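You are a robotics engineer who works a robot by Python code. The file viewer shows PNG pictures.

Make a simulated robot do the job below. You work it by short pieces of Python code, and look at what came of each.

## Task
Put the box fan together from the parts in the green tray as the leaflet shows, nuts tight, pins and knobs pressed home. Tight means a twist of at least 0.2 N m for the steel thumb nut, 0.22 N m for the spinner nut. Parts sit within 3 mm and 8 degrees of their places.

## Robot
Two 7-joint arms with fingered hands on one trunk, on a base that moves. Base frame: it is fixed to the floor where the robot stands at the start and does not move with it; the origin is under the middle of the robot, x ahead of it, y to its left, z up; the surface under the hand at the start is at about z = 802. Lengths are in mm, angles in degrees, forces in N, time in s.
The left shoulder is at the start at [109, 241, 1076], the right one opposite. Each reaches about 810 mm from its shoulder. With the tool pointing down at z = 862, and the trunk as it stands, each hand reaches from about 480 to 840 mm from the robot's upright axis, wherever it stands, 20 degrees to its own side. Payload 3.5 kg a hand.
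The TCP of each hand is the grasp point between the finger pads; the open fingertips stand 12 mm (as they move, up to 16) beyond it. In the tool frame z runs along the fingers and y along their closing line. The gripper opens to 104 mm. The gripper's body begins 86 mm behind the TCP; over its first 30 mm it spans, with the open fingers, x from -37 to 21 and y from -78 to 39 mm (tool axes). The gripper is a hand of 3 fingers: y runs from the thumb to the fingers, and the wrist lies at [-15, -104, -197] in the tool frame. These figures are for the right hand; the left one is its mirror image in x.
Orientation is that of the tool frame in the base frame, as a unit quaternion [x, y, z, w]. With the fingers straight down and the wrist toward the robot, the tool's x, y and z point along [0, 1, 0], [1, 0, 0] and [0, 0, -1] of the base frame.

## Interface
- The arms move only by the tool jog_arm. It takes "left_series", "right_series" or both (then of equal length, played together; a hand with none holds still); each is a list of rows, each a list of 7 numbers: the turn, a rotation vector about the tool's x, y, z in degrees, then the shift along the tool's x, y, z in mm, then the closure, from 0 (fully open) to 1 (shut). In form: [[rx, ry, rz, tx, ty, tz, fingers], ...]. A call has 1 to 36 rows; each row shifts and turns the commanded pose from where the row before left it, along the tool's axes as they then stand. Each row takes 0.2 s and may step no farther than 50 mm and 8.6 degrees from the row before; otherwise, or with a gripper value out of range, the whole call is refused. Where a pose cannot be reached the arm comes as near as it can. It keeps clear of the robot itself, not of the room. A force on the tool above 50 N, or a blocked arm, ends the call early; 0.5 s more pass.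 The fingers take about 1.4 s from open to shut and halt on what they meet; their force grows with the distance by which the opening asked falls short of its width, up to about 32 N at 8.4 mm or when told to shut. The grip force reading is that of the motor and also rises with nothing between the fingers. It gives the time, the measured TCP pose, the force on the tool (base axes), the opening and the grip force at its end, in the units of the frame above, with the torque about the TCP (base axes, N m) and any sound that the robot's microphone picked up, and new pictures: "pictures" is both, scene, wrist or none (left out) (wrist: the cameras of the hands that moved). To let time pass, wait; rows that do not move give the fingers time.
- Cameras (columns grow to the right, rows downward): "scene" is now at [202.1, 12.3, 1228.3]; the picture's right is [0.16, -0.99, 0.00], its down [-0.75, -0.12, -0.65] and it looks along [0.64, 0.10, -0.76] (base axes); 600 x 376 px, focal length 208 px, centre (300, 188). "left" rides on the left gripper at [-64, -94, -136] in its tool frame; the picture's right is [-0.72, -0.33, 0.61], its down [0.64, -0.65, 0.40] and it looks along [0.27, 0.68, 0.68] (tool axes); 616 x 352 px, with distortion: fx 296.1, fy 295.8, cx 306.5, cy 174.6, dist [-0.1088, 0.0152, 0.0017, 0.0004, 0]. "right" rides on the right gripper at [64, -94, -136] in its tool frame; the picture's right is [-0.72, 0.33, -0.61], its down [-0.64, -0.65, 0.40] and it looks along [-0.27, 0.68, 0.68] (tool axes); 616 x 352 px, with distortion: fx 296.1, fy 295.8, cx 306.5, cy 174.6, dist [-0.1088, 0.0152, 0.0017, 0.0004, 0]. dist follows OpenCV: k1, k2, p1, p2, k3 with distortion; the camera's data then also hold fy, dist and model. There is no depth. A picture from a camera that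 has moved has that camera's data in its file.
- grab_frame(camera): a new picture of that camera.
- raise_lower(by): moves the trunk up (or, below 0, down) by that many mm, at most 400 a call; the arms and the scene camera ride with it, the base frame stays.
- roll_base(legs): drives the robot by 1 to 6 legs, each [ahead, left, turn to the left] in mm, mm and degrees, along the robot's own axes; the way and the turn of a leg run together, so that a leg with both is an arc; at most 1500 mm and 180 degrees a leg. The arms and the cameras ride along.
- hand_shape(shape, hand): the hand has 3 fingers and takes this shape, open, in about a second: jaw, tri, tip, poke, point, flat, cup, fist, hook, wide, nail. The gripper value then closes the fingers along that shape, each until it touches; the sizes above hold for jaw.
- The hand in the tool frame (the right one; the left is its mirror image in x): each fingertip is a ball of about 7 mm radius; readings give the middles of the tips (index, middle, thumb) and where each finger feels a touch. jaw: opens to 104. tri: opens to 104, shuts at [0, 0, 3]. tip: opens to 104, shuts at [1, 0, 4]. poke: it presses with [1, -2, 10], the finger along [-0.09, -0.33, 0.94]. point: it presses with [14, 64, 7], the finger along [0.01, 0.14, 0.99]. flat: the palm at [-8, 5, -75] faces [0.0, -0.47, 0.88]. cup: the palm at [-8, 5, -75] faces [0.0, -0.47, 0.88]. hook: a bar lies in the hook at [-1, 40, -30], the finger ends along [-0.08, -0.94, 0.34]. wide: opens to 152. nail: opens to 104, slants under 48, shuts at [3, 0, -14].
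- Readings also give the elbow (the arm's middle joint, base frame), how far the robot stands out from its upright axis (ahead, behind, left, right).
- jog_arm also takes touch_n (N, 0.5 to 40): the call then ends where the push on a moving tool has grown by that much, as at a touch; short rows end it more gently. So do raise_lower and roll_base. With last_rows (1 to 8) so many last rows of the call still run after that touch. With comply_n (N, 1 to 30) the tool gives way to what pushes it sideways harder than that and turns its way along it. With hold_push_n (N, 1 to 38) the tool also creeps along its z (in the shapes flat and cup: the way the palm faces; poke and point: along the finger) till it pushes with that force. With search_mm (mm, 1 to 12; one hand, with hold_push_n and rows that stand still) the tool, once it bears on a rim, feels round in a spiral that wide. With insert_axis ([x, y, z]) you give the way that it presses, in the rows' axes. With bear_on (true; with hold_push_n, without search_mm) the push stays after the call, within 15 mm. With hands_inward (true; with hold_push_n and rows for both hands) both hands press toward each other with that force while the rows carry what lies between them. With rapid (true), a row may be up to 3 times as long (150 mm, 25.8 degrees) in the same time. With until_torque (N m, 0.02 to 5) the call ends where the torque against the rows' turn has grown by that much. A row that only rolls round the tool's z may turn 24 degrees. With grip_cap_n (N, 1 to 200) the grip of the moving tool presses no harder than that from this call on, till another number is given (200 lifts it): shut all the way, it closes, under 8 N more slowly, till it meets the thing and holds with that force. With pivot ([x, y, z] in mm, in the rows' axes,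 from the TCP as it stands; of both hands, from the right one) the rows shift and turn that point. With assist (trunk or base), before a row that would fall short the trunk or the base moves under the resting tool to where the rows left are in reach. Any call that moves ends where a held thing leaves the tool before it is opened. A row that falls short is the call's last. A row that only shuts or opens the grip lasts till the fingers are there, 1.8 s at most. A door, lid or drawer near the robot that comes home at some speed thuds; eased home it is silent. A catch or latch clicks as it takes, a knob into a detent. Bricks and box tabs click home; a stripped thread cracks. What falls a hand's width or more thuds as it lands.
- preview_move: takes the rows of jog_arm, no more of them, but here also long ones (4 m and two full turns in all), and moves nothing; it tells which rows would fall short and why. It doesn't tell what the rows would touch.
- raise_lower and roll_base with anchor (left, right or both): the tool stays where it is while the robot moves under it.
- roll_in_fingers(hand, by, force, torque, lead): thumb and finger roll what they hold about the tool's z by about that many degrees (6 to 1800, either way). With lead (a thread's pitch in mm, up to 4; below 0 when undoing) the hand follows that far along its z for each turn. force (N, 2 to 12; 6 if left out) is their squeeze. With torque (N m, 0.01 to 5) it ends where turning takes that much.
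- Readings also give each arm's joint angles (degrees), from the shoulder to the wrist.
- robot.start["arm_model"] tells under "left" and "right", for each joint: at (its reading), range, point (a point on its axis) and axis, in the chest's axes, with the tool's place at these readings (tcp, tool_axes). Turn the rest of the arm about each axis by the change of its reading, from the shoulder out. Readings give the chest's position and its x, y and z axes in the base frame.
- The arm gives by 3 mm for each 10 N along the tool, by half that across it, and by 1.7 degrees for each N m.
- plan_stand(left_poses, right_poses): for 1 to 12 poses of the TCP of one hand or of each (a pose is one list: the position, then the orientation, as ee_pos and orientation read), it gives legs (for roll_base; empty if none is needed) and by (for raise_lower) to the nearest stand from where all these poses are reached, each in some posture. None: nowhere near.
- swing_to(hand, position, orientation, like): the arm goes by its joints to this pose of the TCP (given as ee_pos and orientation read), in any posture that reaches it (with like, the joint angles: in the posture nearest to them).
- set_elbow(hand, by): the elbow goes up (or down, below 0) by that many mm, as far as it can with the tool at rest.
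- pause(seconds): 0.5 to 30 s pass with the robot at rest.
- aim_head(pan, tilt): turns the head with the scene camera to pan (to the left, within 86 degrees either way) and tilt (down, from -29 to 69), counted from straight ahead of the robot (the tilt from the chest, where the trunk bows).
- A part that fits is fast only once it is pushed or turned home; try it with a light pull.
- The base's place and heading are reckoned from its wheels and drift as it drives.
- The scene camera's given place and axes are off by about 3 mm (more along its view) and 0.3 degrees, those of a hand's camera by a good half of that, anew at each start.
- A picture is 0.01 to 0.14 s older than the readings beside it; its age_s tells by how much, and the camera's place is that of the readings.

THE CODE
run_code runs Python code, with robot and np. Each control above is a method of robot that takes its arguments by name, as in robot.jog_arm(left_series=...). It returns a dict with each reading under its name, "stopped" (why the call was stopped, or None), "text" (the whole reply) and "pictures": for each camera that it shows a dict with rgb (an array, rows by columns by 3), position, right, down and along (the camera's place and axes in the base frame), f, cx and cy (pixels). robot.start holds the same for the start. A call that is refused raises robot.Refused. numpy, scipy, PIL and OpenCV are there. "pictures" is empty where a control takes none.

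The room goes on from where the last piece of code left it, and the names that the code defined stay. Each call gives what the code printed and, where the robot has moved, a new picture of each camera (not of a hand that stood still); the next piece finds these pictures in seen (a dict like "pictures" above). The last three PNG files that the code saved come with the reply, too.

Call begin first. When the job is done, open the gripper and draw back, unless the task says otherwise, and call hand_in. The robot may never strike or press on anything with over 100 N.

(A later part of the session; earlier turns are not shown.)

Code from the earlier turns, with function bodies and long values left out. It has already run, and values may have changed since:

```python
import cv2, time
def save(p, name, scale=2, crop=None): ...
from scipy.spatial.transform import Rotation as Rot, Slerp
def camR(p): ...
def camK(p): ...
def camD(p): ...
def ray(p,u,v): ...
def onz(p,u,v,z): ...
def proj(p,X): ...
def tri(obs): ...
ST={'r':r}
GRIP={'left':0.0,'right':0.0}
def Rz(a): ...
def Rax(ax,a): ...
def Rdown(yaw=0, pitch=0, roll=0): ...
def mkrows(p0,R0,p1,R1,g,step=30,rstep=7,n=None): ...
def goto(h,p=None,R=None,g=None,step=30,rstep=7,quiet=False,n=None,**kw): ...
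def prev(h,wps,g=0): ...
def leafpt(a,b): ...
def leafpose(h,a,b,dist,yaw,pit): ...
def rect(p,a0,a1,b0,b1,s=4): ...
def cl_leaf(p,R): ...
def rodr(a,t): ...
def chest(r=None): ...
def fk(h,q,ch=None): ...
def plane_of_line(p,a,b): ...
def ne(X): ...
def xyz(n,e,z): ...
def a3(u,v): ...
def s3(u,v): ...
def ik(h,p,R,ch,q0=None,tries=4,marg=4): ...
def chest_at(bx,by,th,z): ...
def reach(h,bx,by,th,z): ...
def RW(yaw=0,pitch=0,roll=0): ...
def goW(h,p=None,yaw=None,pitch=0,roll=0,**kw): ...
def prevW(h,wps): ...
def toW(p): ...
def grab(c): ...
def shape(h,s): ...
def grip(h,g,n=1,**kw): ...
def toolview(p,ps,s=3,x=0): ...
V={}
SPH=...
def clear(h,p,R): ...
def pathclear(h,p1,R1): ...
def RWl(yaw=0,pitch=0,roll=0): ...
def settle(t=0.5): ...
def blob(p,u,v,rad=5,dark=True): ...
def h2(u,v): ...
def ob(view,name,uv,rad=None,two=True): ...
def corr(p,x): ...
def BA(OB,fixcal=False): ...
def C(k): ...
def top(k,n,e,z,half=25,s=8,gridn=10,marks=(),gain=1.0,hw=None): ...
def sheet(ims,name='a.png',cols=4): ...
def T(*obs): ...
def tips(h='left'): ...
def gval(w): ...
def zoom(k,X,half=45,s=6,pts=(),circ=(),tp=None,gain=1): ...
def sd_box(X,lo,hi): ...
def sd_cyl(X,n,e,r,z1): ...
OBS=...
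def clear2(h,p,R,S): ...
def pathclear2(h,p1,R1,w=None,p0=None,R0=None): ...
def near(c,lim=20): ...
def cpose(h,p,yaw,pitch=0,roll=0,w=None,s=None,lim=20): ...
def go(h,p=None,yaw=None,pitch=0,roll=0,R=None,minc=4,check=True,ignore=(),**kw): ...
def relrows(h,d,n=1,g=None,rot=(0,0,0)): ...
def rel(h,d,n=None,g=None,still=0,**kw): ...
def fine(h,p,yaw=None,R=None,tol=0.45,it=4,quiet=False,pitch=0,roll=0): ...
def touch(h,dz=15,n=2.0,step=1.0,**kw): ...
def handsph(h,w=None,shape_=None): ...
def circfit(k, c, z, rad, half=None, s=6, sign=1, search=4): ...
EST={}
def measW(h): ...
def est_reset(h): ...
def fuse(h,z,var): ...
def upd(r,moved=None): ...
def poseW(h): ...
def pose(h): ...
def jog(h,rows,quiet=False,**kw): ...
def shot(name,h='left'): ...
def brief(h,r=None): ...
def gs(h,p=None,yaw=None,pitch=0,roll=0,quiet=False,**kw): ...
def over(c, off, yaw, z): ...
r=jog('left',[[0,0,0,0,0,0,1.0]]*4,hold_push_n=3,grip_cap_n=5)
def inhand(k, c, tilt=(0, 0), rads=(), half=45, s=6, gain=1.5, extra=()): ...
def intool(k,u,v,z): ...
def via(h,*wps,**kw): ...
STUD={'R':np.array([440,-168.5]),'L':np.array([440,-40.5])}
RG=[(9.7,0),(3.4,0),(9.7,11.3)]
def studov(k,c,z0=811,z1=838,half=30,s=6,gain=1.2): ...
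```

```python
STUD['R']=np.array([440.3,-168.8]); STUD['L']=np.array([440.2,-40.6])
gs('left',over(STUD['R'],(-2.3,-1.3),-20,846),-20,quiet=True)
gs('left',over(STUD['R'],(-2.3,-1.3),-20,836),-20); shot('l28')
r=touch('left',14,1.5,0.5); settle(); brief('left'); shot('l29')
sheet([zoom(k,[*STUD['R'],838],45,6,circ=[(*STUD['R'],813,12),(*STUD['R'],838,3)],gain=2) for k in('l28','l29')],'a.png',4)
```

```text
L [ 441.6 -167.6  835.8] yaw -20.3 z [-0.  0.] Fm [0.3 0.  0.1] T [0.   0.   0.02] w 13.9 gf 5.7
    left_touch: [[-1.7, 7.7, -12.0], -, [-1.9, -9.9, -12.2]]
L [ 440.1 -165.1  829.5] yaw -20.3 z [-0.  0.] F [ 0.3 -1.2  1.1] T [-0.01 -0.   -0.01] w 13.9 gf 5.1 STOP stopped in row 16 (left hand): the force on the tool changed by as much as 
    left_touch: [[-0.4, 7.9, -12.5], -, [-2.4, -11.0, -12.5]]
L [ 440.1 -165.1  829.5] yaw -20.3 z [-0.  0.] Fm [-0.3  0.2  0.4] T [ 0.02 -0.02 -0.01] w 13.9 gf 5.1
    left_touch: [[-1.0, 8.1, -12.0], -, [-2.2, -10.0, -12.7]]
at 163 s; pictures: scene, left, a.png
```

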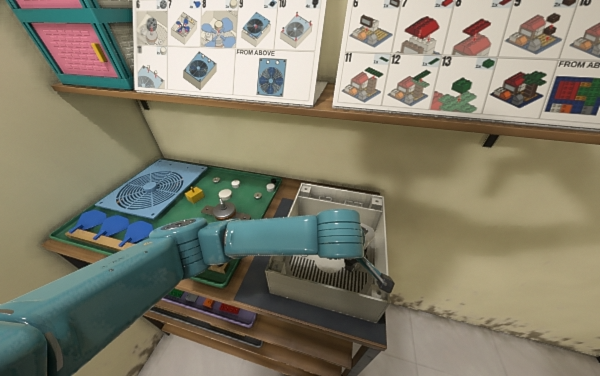

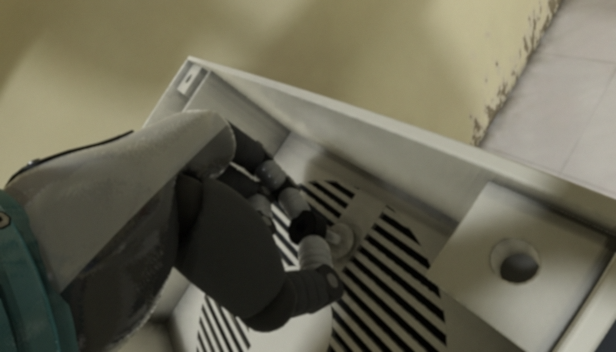

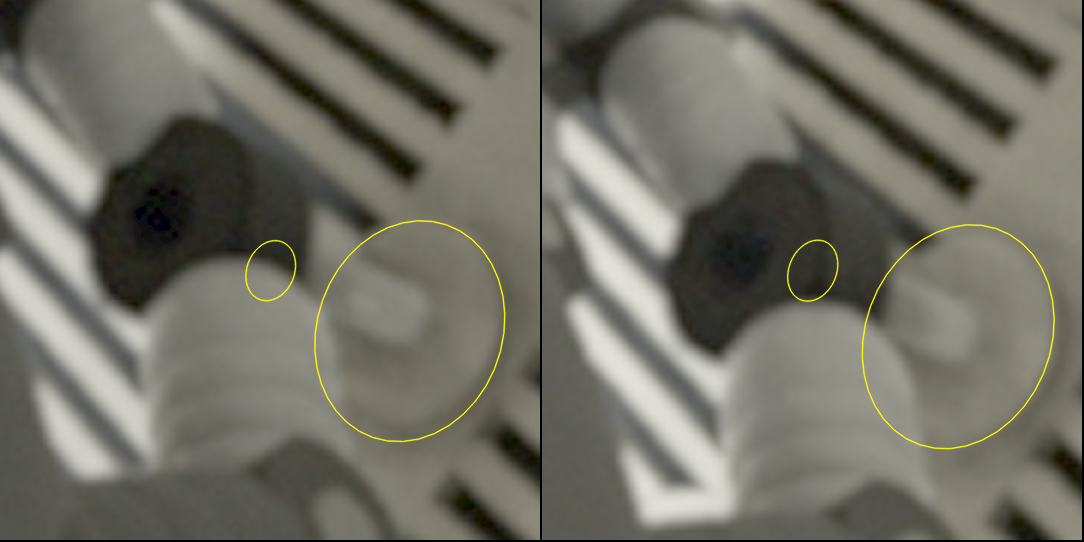

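```python
def jog(h,rows,quiet=False,**kw):
    r=robot.jog_arm(**{h+'_series':rows},**kw); GRIP[h]=rows[-1][6]; E=EST[h]; p,R=poseW(h); p0,R0=p.copy(),R.copy(); dist=0
    for row in rows:
        p=p+R@np.array(row[3:6]); R=R@Rot.from_rotvec(np.radians(row[:3])).as_matrix(); dist+=np.linalg.norm(row[3:6])+1.5*np.linalg.norm(row[:3])
    ST['r']=r; m=measW(h)[0]
    if any(k in kw for k in('search_mm','comply_n','pivot','assist')): est_reset(h)
    elif 'hold_push_n' in kw and not r['stopped']: d=R[:,2]; E['p']=p+d*((m-p)@d); E['var']+=0.15
    elif r['stopped']:
        if np.linalg.norm(p-p0)>1: d=(p-p0)/np.linalg.norm(p-p0); E['p']=p0+d*((m-p0)@d); E['var']+=0.15
        else: E['var']+=0.3
    else:
        E['p']=p; E['var']+=(0.05 if dist>0 else 0)+(0.008*dist)**2
    upd(r,h)
    if not quiet: brief(h)
    return r
def still(h,n,**kw): return jog(h,[[0,0,0,0,0,0,GRIP[h]]]*n,**kw)
r=still('left',10,hold_push_n=3,search_mm=3); settle(); brief('left'); shot('l30')
sheet([zoom(k,[*STUD['R'],830],45,6,circ=[(*STUD['R'],813,12),(*STUD['R'],838,3)],gain=2) for k in('l29','l30')],'a.png',4)
```

```text
L [ 441.4 -167.   803.7] yaw -20.3 z [-0.01 -0.01] Fm [ 0.3 -0.2  1.2] T [-0.01 -0.02 -0.01] w 14.4 gf 5.1 STOP stopped in row 10 (left hand): it sank and bears again, or is held from two
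    left_touch: [[-3.5, 9.4, -13.3], -, [-2.2, -10.6, -13.8]] | the left tool went since the first touch: [0.3, -0.8, -26.1]
L [ 441.4 -167.   803.7] yaw -20.3 z [-0.01 -0.  ] Fm [-0.5  0.   0.6] T [ 0.   -0.03 -0.02] w 14.4 gf 5.2
    left_touch: [[-3.1, 8.9, -13.5], -, [-1.8, -10.5, -14.6]]
at 173 s; pictures: scene, left, a.png
```

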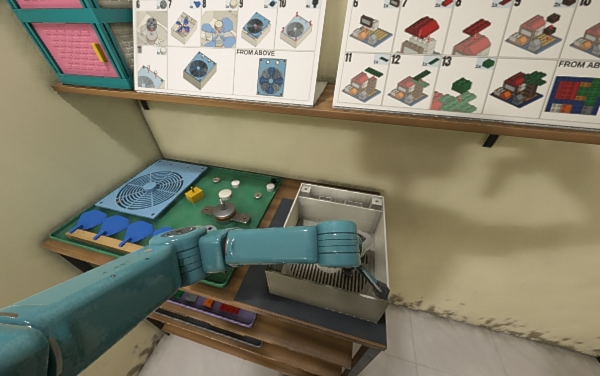

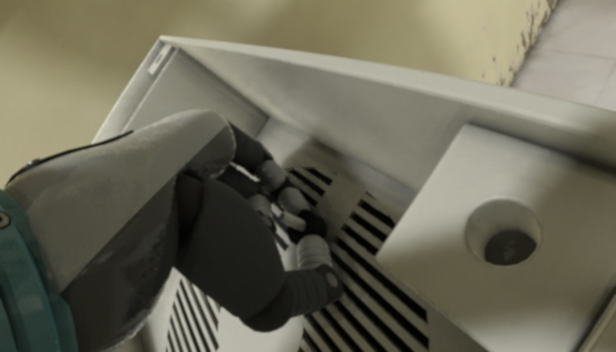

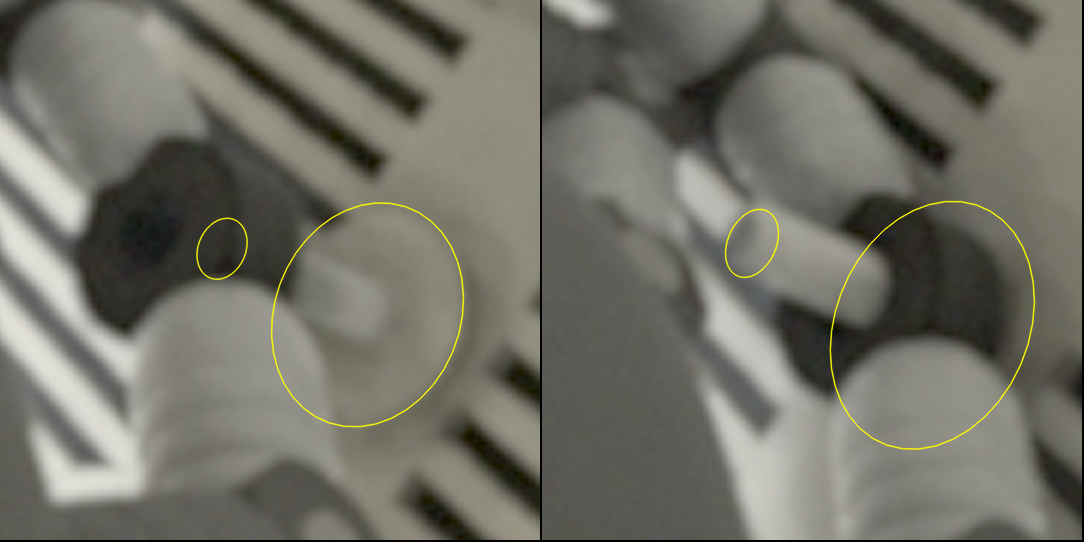

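```python
jog('left',[[0,0,0,0,0,0,g] for g in (0.82,0.76,0.70,0.70)])
rel('left',[0,0,50],n=5,still=2); shot('l31')
via('left',([440,-160,940],-25),([450,100,940],-35),([490,290,935],-45),([510,300,862],-45),([580,290,858],-40),([665,215,856],-35))
shot('l32')
gs('left',[680,190,850],-50); shot('l33')
print(ST['r']['left_joint angles'],ST['r']['left_elbow'],ST['r']['chest position'])
sheet([zoom('l31',[*STUD['R'],825],45,5,gain=1.5),top('l32',690,145,815,45,6,gain=1.8),top('l33',690,145,815,45,6,gain=1.8)],'a.png',4)
```

```text
L [ 441.8 -165.9  803. ] yaw -20.3 z [-0.01 -0.  ] Fm [0.1 0.  0.2] T [-0.02  0.01  0.01] w 30.3 gf 0.1
L [ 441.8 -165.5  853.3] yaw -20.3 z [-0.01 -0.  ] Fm [ 0.1 -0.   0. ] T [-0.01  0.01 -0.01] w 30.3 gf 0.1
L [666.3 215.7 856.9] yaw -34.9 z [0.01 0.  ] Fm [-0.2  0.1 -0.6] T [ 0.01 -0.02 -0.03] w 30.3 gf 0.1
Traceback (most recent call last):
  File "code38", line 6, in <module>
    gs('left',[680,190,850],-50); shot('l33')
    ~~^^^^^^^^^^^^^^^^^^^^^^^^^^
  File "code32", line 44, in gs
    go(h,p,yaw,pitch,roll,quiet=True,**kw); r=settle()
    ~~^^^^^^^^^^^^^^^^^^^^^^^^^^^^^^^^^^^^
  File "code24", line 42, in go
    if not t.startswith('every row is in reach'): raise RuntimeError(t)
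                                                  ^^^^^^^^^^^^^^^^^^^^^
RuntimeError: left hand would fall short: row 2 (row 2: the arm is stretched; short by 14.0 mm and 7.0 degrees; the last pose is in reach with the trunk moved by -50.0 mm; with assist the robot looks for a place from which the rows are in reach)
left fingertips at the last pose, as now bent (base frame): [[710.0, 66.0, 864.0], [706.0, 94.0, 897.0], [686.0, 105.0, 865.0]]
at 186 s; pictures: scene, left
```

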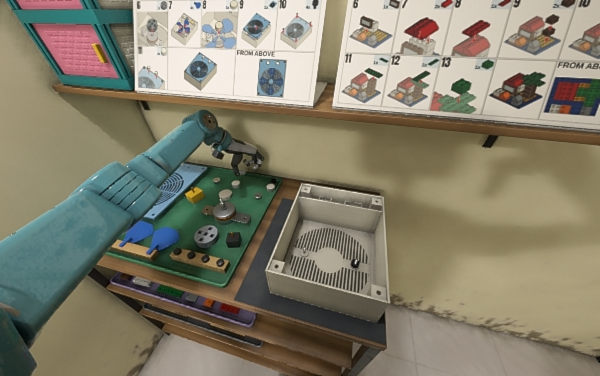

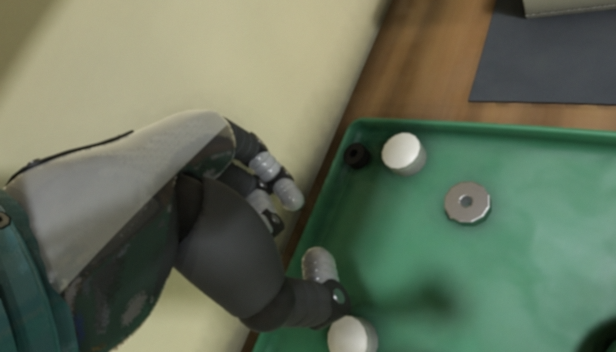

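```python
print(ST['r']['left_joint angles'],ST['r']['left_elbow'],ST['r']['chest position'])
for k in('l7','l8','l32'): print(k,circfit(k,(700,143),816,3.3,search=6),circfit(k,(663,137),823,15,search=8,sign=-1))
sheet([top(k,690,145,816,50,6,gain=1.8) for k in('l32','l7','l8')],'a.png',3)
sheet([zoom('l32',[690,145,815],60,7,gain=1.8),zoom('l31',[*STUD['R'],825],45,5,gain=1.5)],'b.png')
```

```text
[82.4, 30.9, -45.8, 35.6, 76.9, -65.7, -42.7] [346.7, 198.0, 1049.9] [11.5, -134.9, 1122.9]
l7 [702.8 141.8] [658.17 137.17]
l8 [700.8  142.63] [656.83 137.83]
l32 [701.3 142.3] [657.67 138.17]
at 186 s; pictures: a.png, b.png
```

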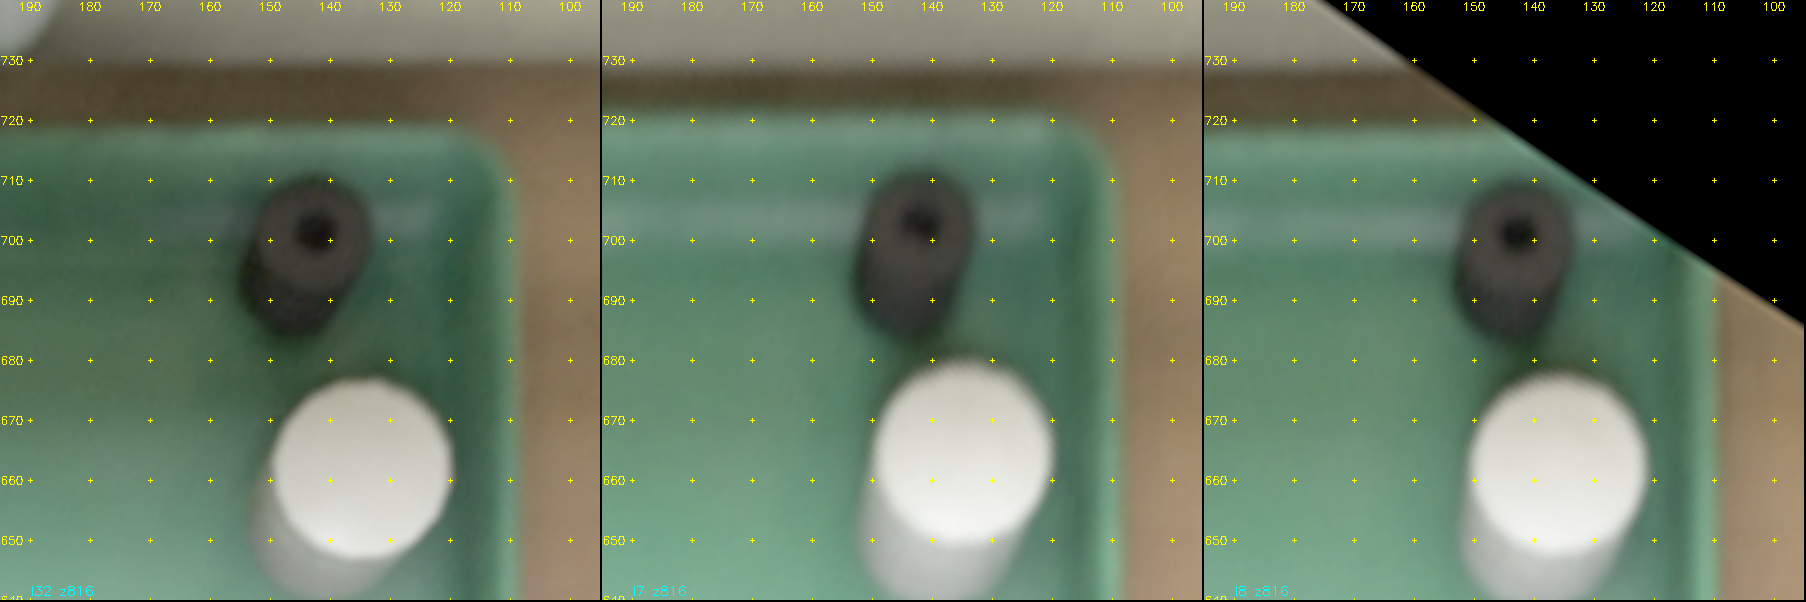

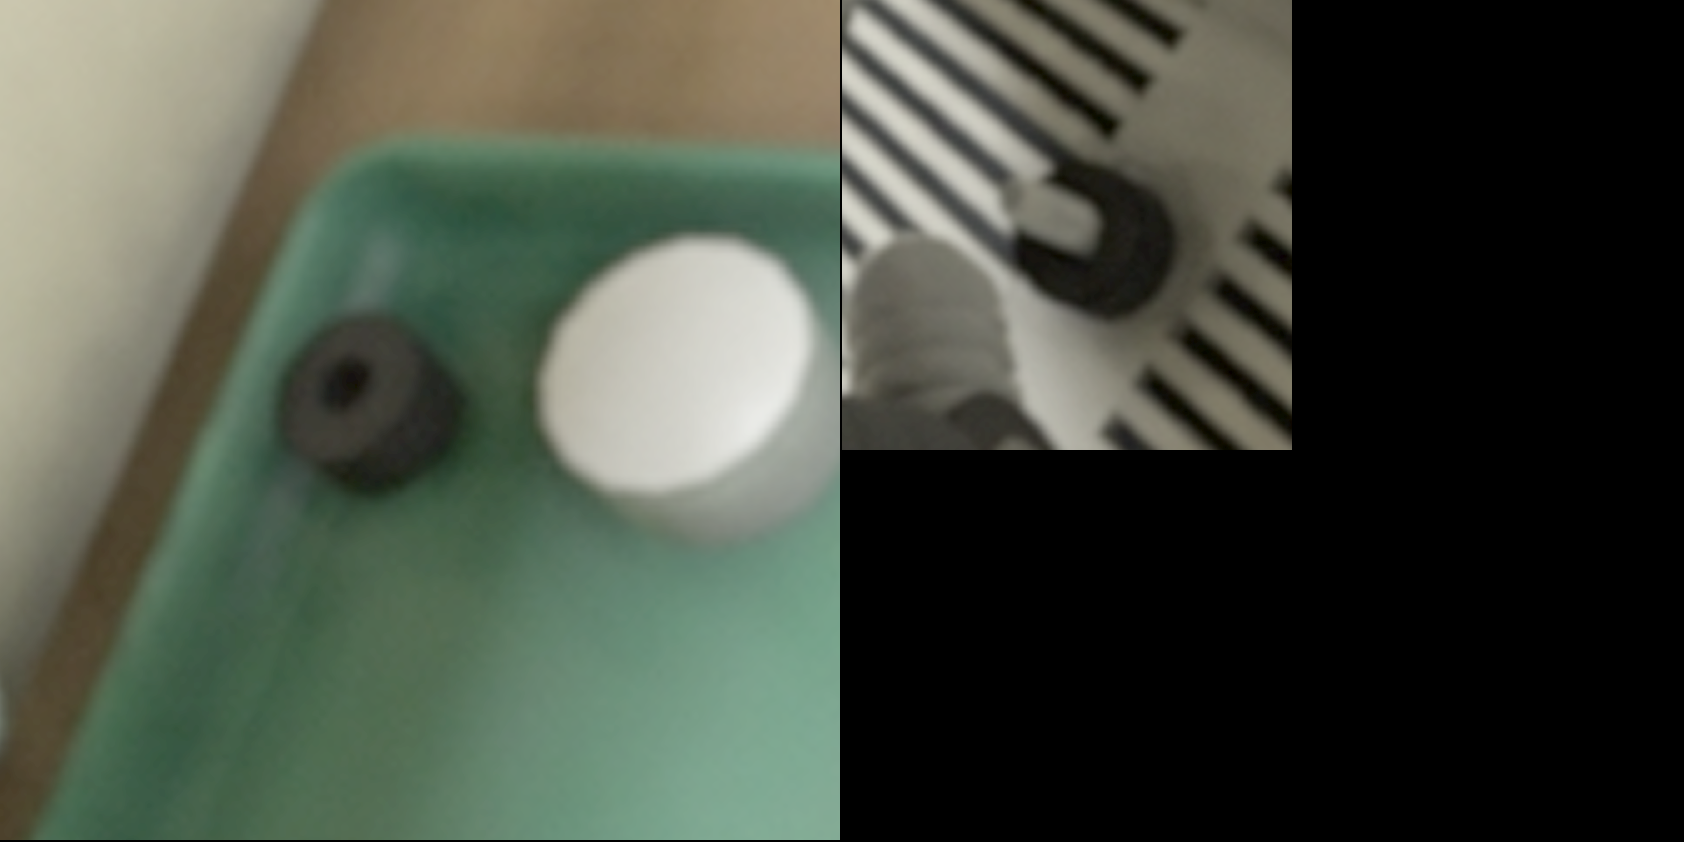

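```python
OBS['knob1']=('c',657.5,138,15,824)
gs('left',[650,200,862],-25,12,quiet=True)
shape('left','poke'); print(ST['r']['left_fingertips'],ST['r']['left_grip_width'])
_hs2=handsph
def handsph(h,w=None,shape_=None):
    s=shape_ or ST['r'][h+'_shape']
    if s!='poke': return _hs2(h,w,shape_)
    S=[(*c,rad) for c,rad in SPH[:6]]
    def cap(a,b,r0,r1,n=4): 
        for t in np.linspace(0,1,n): S.append((*(np.array(a)*(1-t)+np.array(b)*t),r0*(1-t)+r1*t))
    cap((0,0,3),(-3,13,-30),7,9,5); cap((-3,13,-30),(-3,28,-75),9,11); cap((9,-4,-47),(9,3,-33),7.5,8,2); cap((9,3,-33),(10,30,-34),8,10,3)
    cap((0,-40,-50),(0,-35,-88),14,16,3); cap((0,-10,-100),(5,-50,-115),28,26,3); S=np.array(S,float)
    if h=='right': S[:,0]*=-1
    return S
gs('left',[702,139,845],-25,19); shot('l33'); print(tips()); V['s2']=grab('scene')
print(circfit('l33',(701,142),816,3.3))
sheet([zoom('l33',[701,142,830],60,5,gain=1.8,tp=tips()[:1]),zoom('s2',[680,142,880],60,5,gain=1.3)],'a.png')
```

```text
[[-2.5, 7.2, 4.9], [10.0, -2.6, -42.4], [-10.8, 2.5, -39.3]] 0.0
L [702.4 137.9 845.8] yaw -25.0 z [ 0.29 -0.14] Fm [-0.2  0.1 -0.3] T [ 0.03  0.02 -0.02] w 0.0 gf 0.1
[[701.99 135.94 841.52]
 [688.79 154.95 887.3 ]
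 [685.23 140.05 882.34]]
[699.8  142.97]
at 190 s; pictures: scene, left, a.png
```

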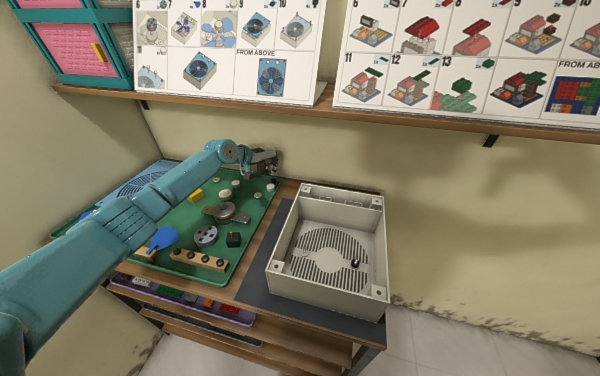

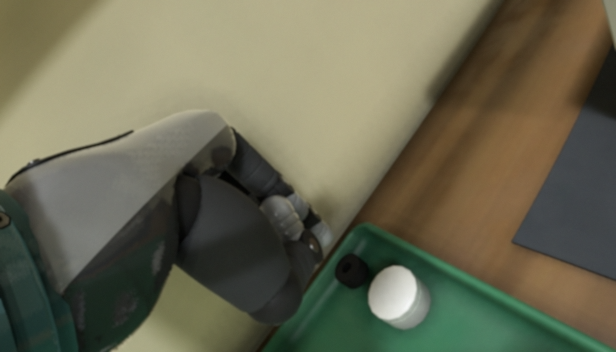

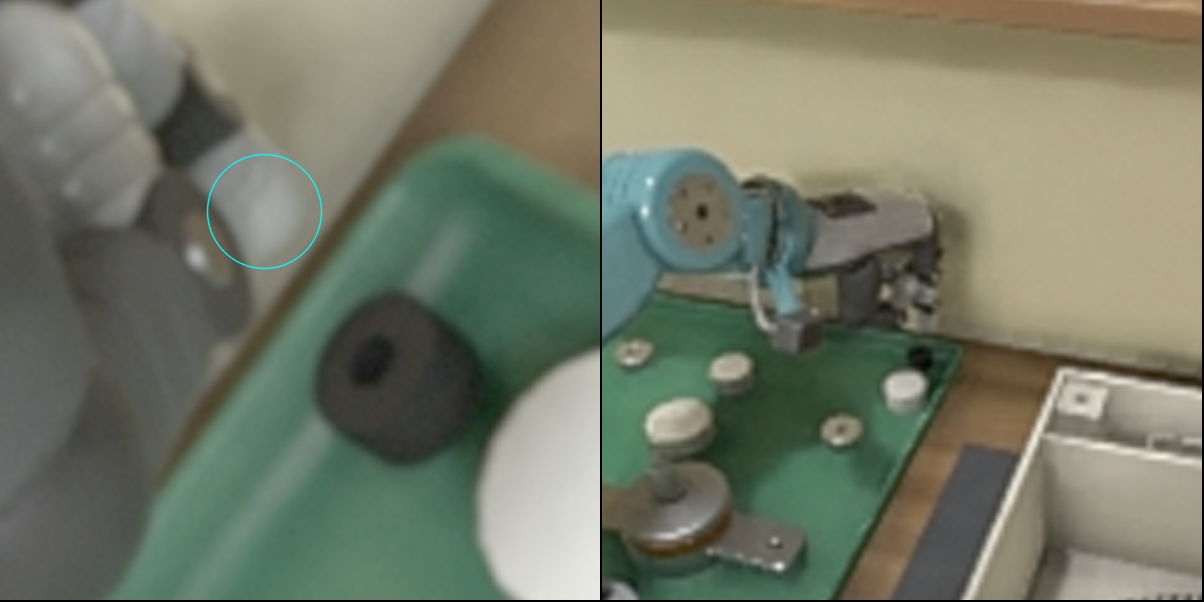

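```python
rel('left',[0.8,2.8,-10],still=2)
r=touch('left',16,1.5,0.6); settle(); brief('left'); print(tips()[0]); shot('l34')
r=jog('left',relrows('left',[-8,12,0],6),hold_push_n=2,insert_axis=list(map(float,poseW('left')[1].T@[0,0,-1]))) if False else rel('left',[-8,12,-0.8],n=6,still=2)
shot('l35'); print(tips()[0])
sheet([zoom(k,[697,148,818],50,5,gain=1.8) for k in('l34','l35')],'a.png')
```

```text
L [702.8 141.5 834.6] yaw -25.1 z [ 0.29 -0.14] Fm [ 0.2 -0.1 -0. ] T [-0.02 -0.    0.  ] w 0.0 gf 0.0
L [702.4 141.5 823.4] yaw -25.1 z [ 0.29 -0.14] F [-0.1  0.2 -0.4] T [ 0.02  0.02 -0.01] w 0.0 gf 0.1 STOP stopped in row 22 (left hand): the force on the tool changed by as much as 
    left_touch: [[-2.3, -2.3, 9.4], -, -]
L [702.4 141.5 823.4] yaw -25.1 z [ 0.29 -0.14] Fm [0.5 0.3 0.4] T [-0.01  0.03  0.  ] w 0.0 gf 0.1
    left_touch: [[-2.7, -3.0, 9.0], -, -]
[701.35 140.01 821.28]
L [694.1 153.  822.7] yaw -25.0 z [ 0.29 -0.14] Fm [ 0.1 -1.   2.4] T [-0.03 -0.01  0.  ] w 0.0 gf 0.1
    left_touch: [[-4.0, 5.5, 11.5], -, -]
[694.89 149.89 819.56]
at 199 s; pictures: scene, left, a.png
```

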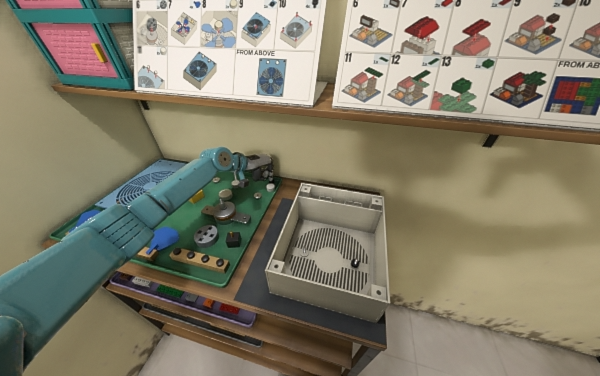

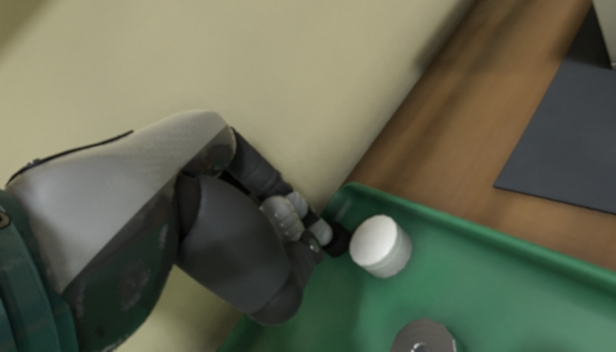

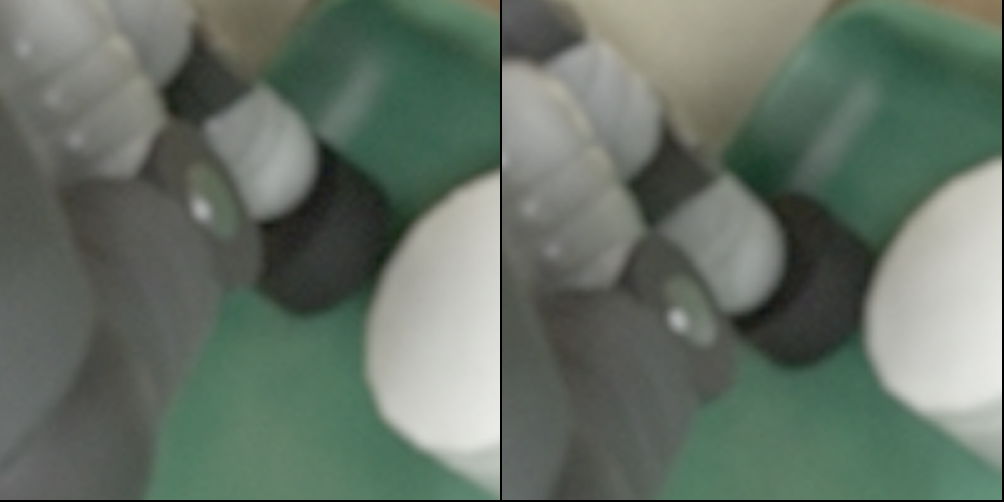

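```python
rel('left',[-14,26,-0.2],n=10,still=2); shot('l36')
rel('left',[-26,22,-0.2],n=12,still=2); shot('l37')
rel('left',[0,0,25],n=4,still=2); shot('l38'); t=tips()[0]
sheet([zoom(k,V[k]['tips'][0],50,5,gain=1.8) for k in('l36','l37')]+[top('l38',t[0],t[1],815.5,30,8,gain=1.6)],'a.png')
```

```text
L [679.7 179.2 822.5] yaw -25.1 z [ 0.29 -0.14] Fm [-0.3  0.3 -0.4] T [0.03 0.01 0.01] w 0.0 gf 0.0
L [654.  201.3 822.2] yaw -25.1 z [ 0.29 -0.14] Fm [ 0.2  0.1 -0.2] T [ 0.01 -0.01  0.01] w 0.0 gf 0.1
L [653.8 201.3 847.2] yaw -24.8 z [ 0.29 -0.14] Fm [ 0.4 -0.2  0.7] T [-0.04 -0.03  0.01] w 0.0 gf 0.0
at 205 s; pictures: scene, left, a.png
```

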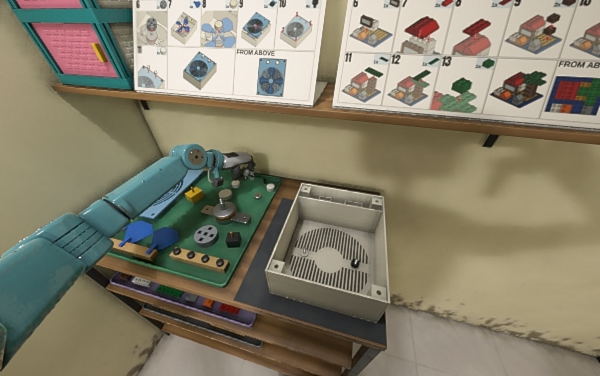

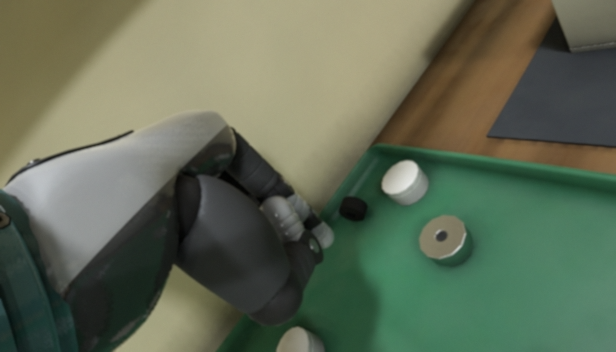

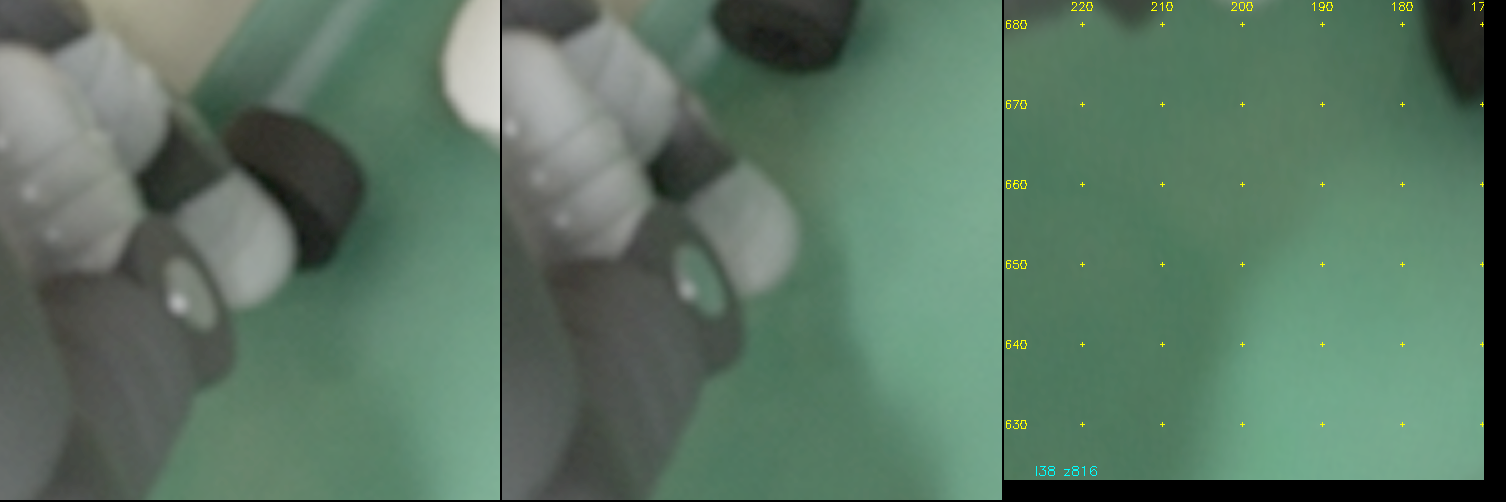

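```python
gs('left',[690,200,850],-15,15); shot('l39')
gs('left',[690,185,850],-45,19); shot('l40')
sheet([top(k,684,168,813.5,25,8,gain=1.8) for k in('l37','l38','l39','l40')],'a.png')
```

```text
L [689.1 199.6 849.8] yaw -15.2 z [ 0.25 -0.07] Fm [ 0.1  0.1 -0.5] T [-0.04 -0.02 -0.02] w 0.0 gf 0.0
L [690.9 184.5 850.9] yaw -45.2 z [ 0.23 -0.23] Fm [ 0.1  0.6 -0.1] T [0.04 0.01 0.01] w 0.0 gf 0.1
at 209 s; pictures: scene, left, a.png
```

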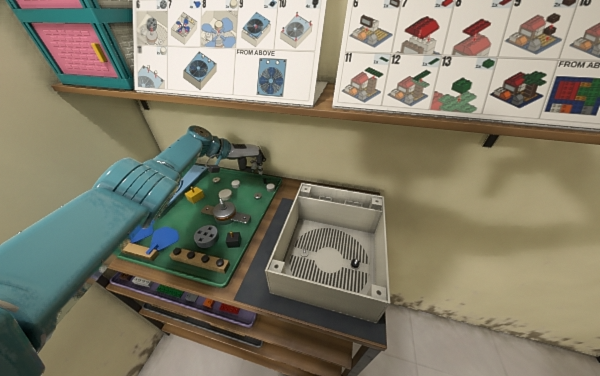

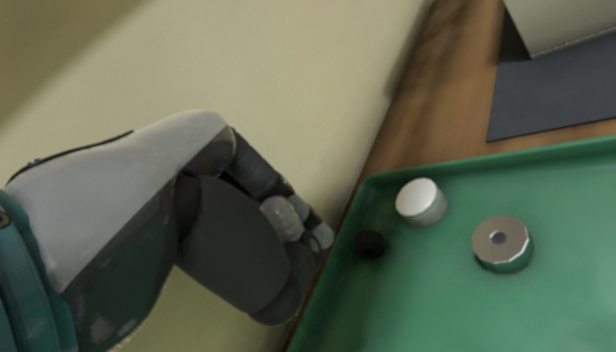

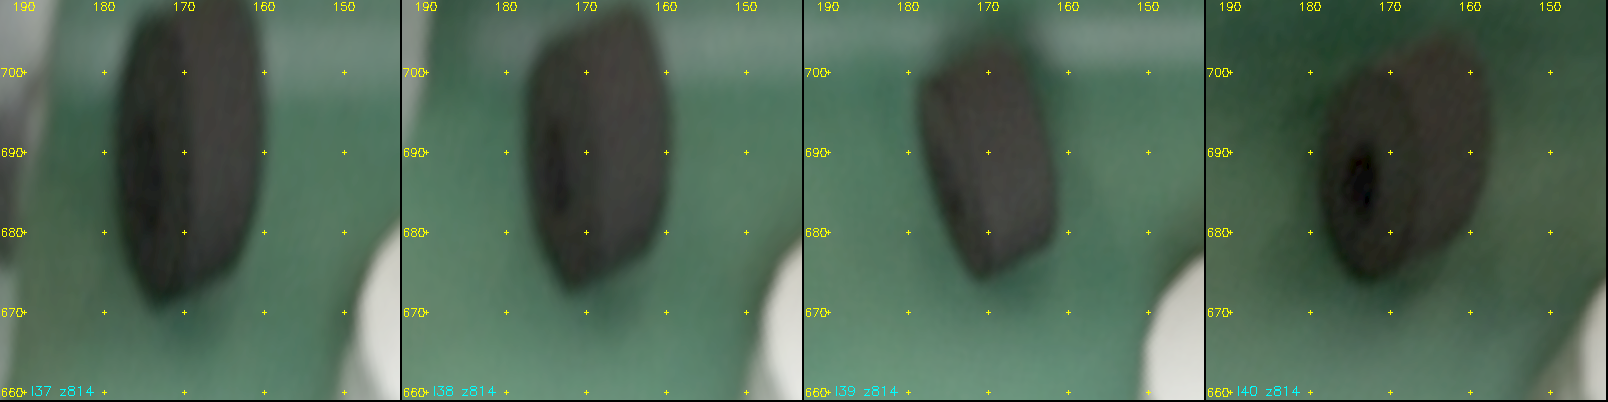

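```python
def tipgo(X,yaw,pitch,**kw):
    R=RWl(yaw,pitch); return gs('left',np.array(X,float)-R@np.array([-1.6,0.5,4.0]),yaw,pitch,**kw)
print(ST['r']['left_fingertips'])
d=np.array([-0.4,0.917,0]); c=np.array([689,169,0.])
s0=c-22*d
tipgo([s0[0],s0[1],845],-25,19); print(tips()[0]); 
tipgo([s0[0],s0[1],821.5],-25,19,minc=1); print(tips()[0]); shot('l41')
rel('left',d*21,n=12,still=3); shot('l42')
rel('left',[0,0,25],n=4,still=2); shot('l43')
sheet([zoom(k,[687,175,815],50,5,gain=1.8) for k in('l41','l42')]+[top('l43',685,180,815.5,30,8,gain=1.6)],'a.png')
```

```text
[[-1.6, -0.9, 3.4], [9.2, -3.9, -46.2], [-5.8, -2.6, -40.5]]
L [697.5 151.3 848.2] yaw -24.9 z [ 0.29 -0.14] Fm [ 0.2  0.3 -0.3] T [-0.01  0.02  0.  ] w 0.0 gf 0.0
[697.08 149.72 844.65]
L [696.1 150.9 823.9] yaw -24.9 z [ 0.29 -0.14] Fm [-0.7  0.   0.4] T [ 0.01 -0.01  0.01] w 0.0 gf 0.0
[695.61 149.37 820.35]
L [687.6 170.5 824.2] yaw -24.9 z [ 0.29 -0.14] Fm [0.1 0.1 0.1] T [-0.02 -0.03  0.02] w 0.0 gf 0.0
L [688.  171.2 850. ] yaw -25.0 z [ 0.29 -0.14] Fm [0.  0.3 0.3] T [-0.02  0.05 -0.01] w 0.0 gf 0.3
at 216 s; pictures: scene, left, a.png
```

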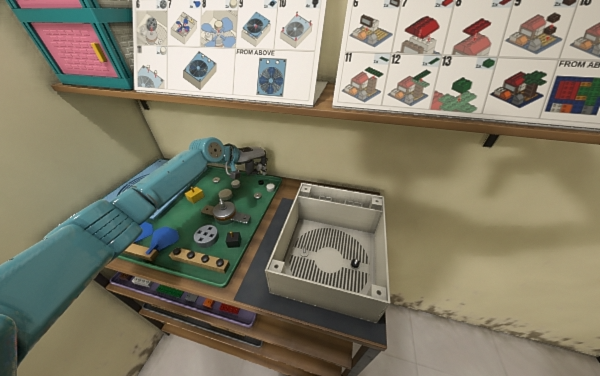

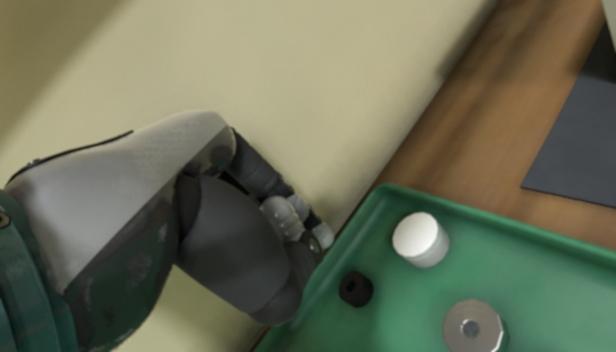

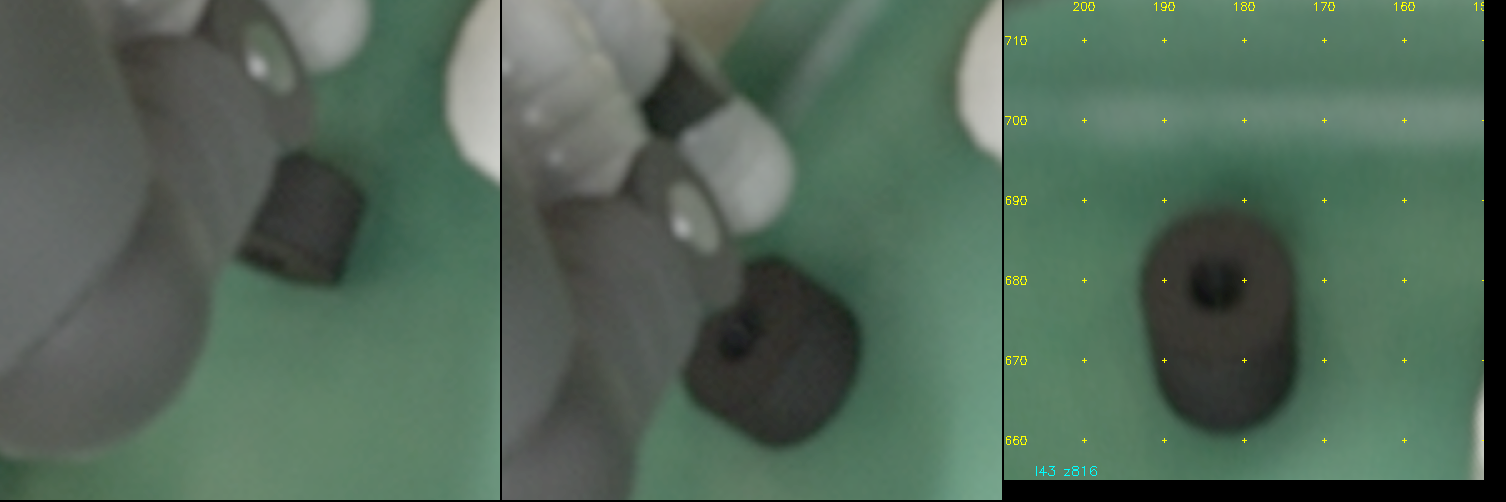

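```python
d=np.array([-0.82,0.57,0]); c=np.array([679.3,183.3,0.]); s0=c-21*d
tipgo([s0[0],s0[1],835],-25,19,quiet=True); tipgo([s0[0],s0[1],813],-25,19,minc=1); print(tips()[0])
rel('left',d*28,n=14,still=2); shot('l44')
rel('left',[0,0,30],n=4,quiet=True)
gs('left',[655,197,850],-40,0,quiet=True)
shape('left','nail'); grip('left',0.70,quiet=True); settle(); shot('l45')
sheet([zoom('l44',V['l44']['tips'][0],50,5,gain=1.8),top('l45',660,197,815.5,30,8,gain=1.6)],'a.png')
```

```text
L [696.1 172.8 817.2] yaw -24.9 z [ 0.29 -0.14] Fm [ 0.  -0.2 -0.1] T [0.03 0.02 0.  ] w 0.0 gf 0.1
[695.7  171.22 813.71]
L [673.  188.5 816.6] yaw -24.9 z [ 0.29 -0.14] Fm [-0.2 -0.2 -0.5] T [ 0.02 -0.02  0.01] w 0.0 gf 0.1
at 228 s; pictures: scene, left, a.png
```

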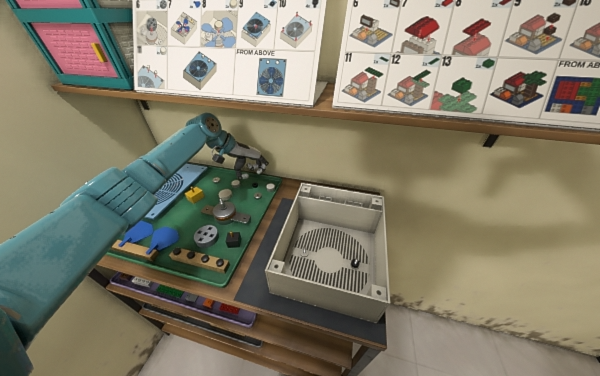

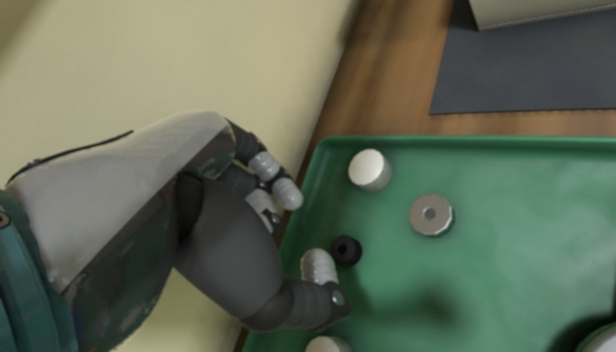

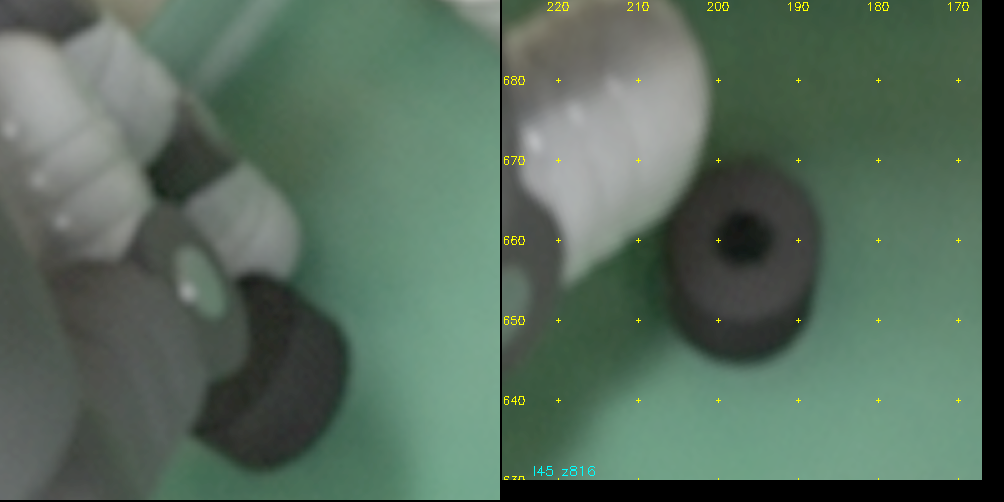

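```python
c=np.array([660.2,196.5])
OBS['rimB']=('b',(712,108,790),(721,665,817)); OBS['rimR']=('b',(300,108,790),(721,116,817))
for y in(-25,-35,-45): print(y,cpose('left',over(c,(-2.3,-0.3),y,797),y)); 
prevW('left',[(over(c,(-2.3,-0.3),-35,794),-35)])
```

```text
-25 {'rimB': 3.5}
-35 {'rimB': 7.3}
-45 {'rimB': 12.1, 'knob2': 17.2}
every row is in reach
left fingertips at the last pose, as now bent (base frame): [[699.0, 79.0, 808.0], [687.0, 106.0, 841.0], [665.0, 112.0, 809.0]]
at 228 s; pictures: scene
```

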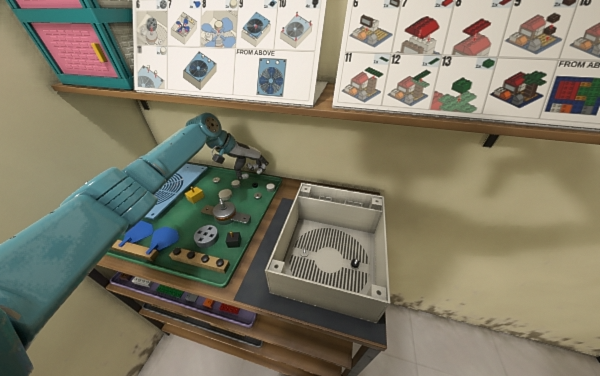

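```python
gs('left',over(c,(-2.3,-0.3),-35,830),-35,quiet=True)
gs('left',over(c,(-2.3,-0.3),-35,813),-35); shot('l46'); c2=circfit('l46',c,815.5,3.3,search=2.5); print(c2)
gs('left',over((c+c2)/2,(-2.3,-0.3),-35,803),-35)
r=still('left',7,hold_push_n=3); shot('l47')
r=jog('left',[[0,0,0,0,0,0,1.0]]*4,hold_push_n=3,grip_cap_n=5); shot('l48')
rel('left',[0,0,24],n=3,still=3); shot('l49'); print(ST['r']['left_fingertips'])
RG=[(9.5,0),(3.4,0),(9.5,11)]
sheet([inhand(k,(-2.3,-1,-19),(0,0),RG,40,6) for k in('l47','l48','l49')],'a.png')
```

```text
L [661.7 197.9 813.3] yaw -34.9 z [ 0. -0.] Fm [ 0.1  0.1 -0.1] T [-0.02  0.01  0.01] w 32.0 gf 0.1
[659.83 196.13]
L [661.6 198.1 803.2] yaw -34.9 z [ 0. -0.] Fm [ 0.1 -0.1 -0.3] T [-0.02  0.02  0.  ] w 32.0 gf 0.1
L [661.3 198.2 797.3] yaw -34.9 z [ 0. -0.] Fm [0.  0.1 0.3] T [-0.03 -0.01  0.  ] w 32.0 gf 0.1
    left_touch: [[-5.9, 18.1, -6.7], -, [-1.1, -24.5, -6.4]]
L [660.8 198.5 797.2] yaw -34.9 z [ 0. -0.] Fm [ 0.5 -0.   2.9] T [-0.01 -0.03  0.03] w 15.4 gf 4.5
    left_touch: [[-2.7, 9.7, -11.2], -, [-3.5, -11.4, -15.1]]
L [660.9 198.9 820.2] yaw -34.9 z [ 0. -0.] Fm [-0.  -0.   0.3] T [ 0.   -0.01  0.02] w 13.4 gf 4.9
    left_touch: [[-2.0, 9.1, -13.0], -, [-2.4, -10.3, -14.1]]
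[[-2.8, 13.4, -12.9], [9.1, -4.1, -56.4], [-3.0, -15.7, -15.1]]
at 235 s; pictures: scene, left, a.png
```

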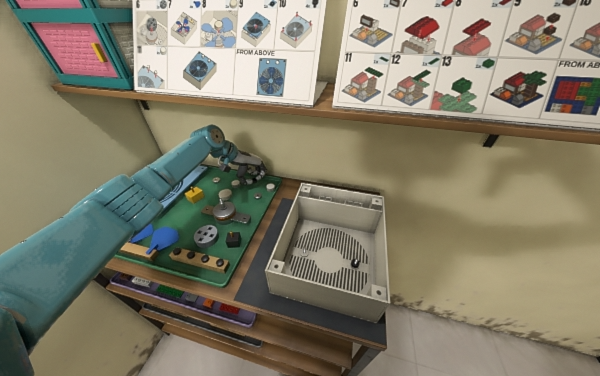

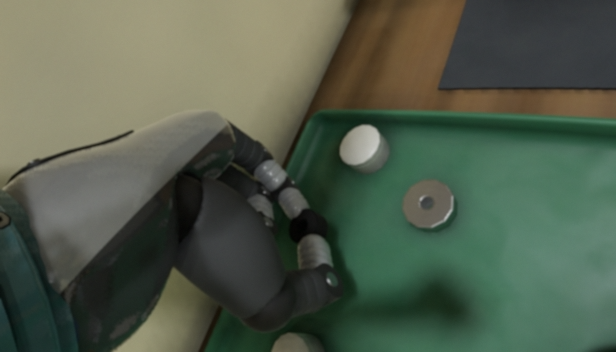

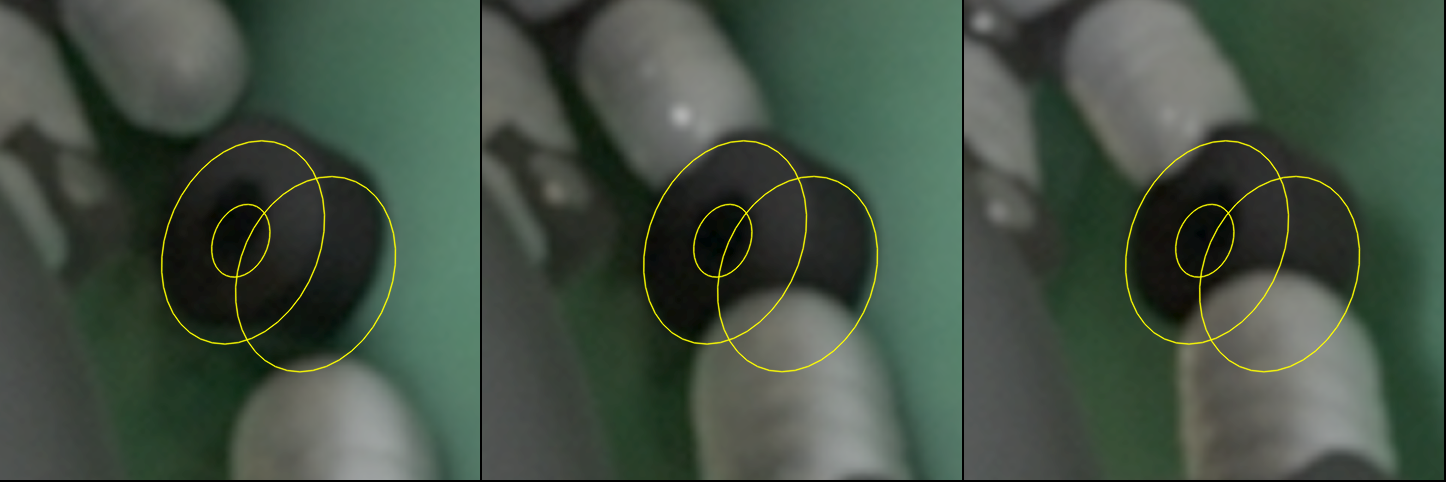

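```python
for y in(10,0,-10,-20): print(y,cpose('left',over(STUD['L'],(-2.6,-0.3),y,803),y,w=30))
via('left',([655,200,855],-35),([580,290,858],-40),([510,300,862],-45),([480,280,935],-35),([445,50,940],-15),([441,-38,935],-5))
gs('left',over(STUD['L'],(-2.6,-0.3),-5,860),-5); shot('l50')
sheet([studov('l50',STUD['L'],812,838,45,6),inhand('l50',(-2.6,0,-19),(0,0),RG,40,6)],'a.png')
```

```text
10 {'hL': 15.7, 'bossFL': 16.8}
0 {'hL': 14.0, 'bossFL': 14.0, 'hF': 16.3}
-10 {'hL': 7.1, 'bossFL': 14.4, 'hF': 15.0}
-20 {'hL': -0.0, 'hF': 15.0, 'bossFL': 17.6}
L [441.5 -36.4 936.2] yaw -5.0 z [-0.  0.] Fm [0.1 0.1 0.1] T [0.01 0.02 0.01] w 14.1 gf 5.5
    left_touch: [[-1.1, 7.7, -12.1], -, [-2.4, -11.1, -13.5]]
L [441.2 -39.  859.4] yaw -5.0 z [ 0.   -0.01] Fm [-0.2  0.   0. ] T [ 0.02 -0.01  0.03] w 14.1 gf 4.6
    left_touch: [[-1.6, 7.6, -11.7], -, [-1.7, -10.0, -14.0]]
at 245 s; pictures: scene, left, a.png
```

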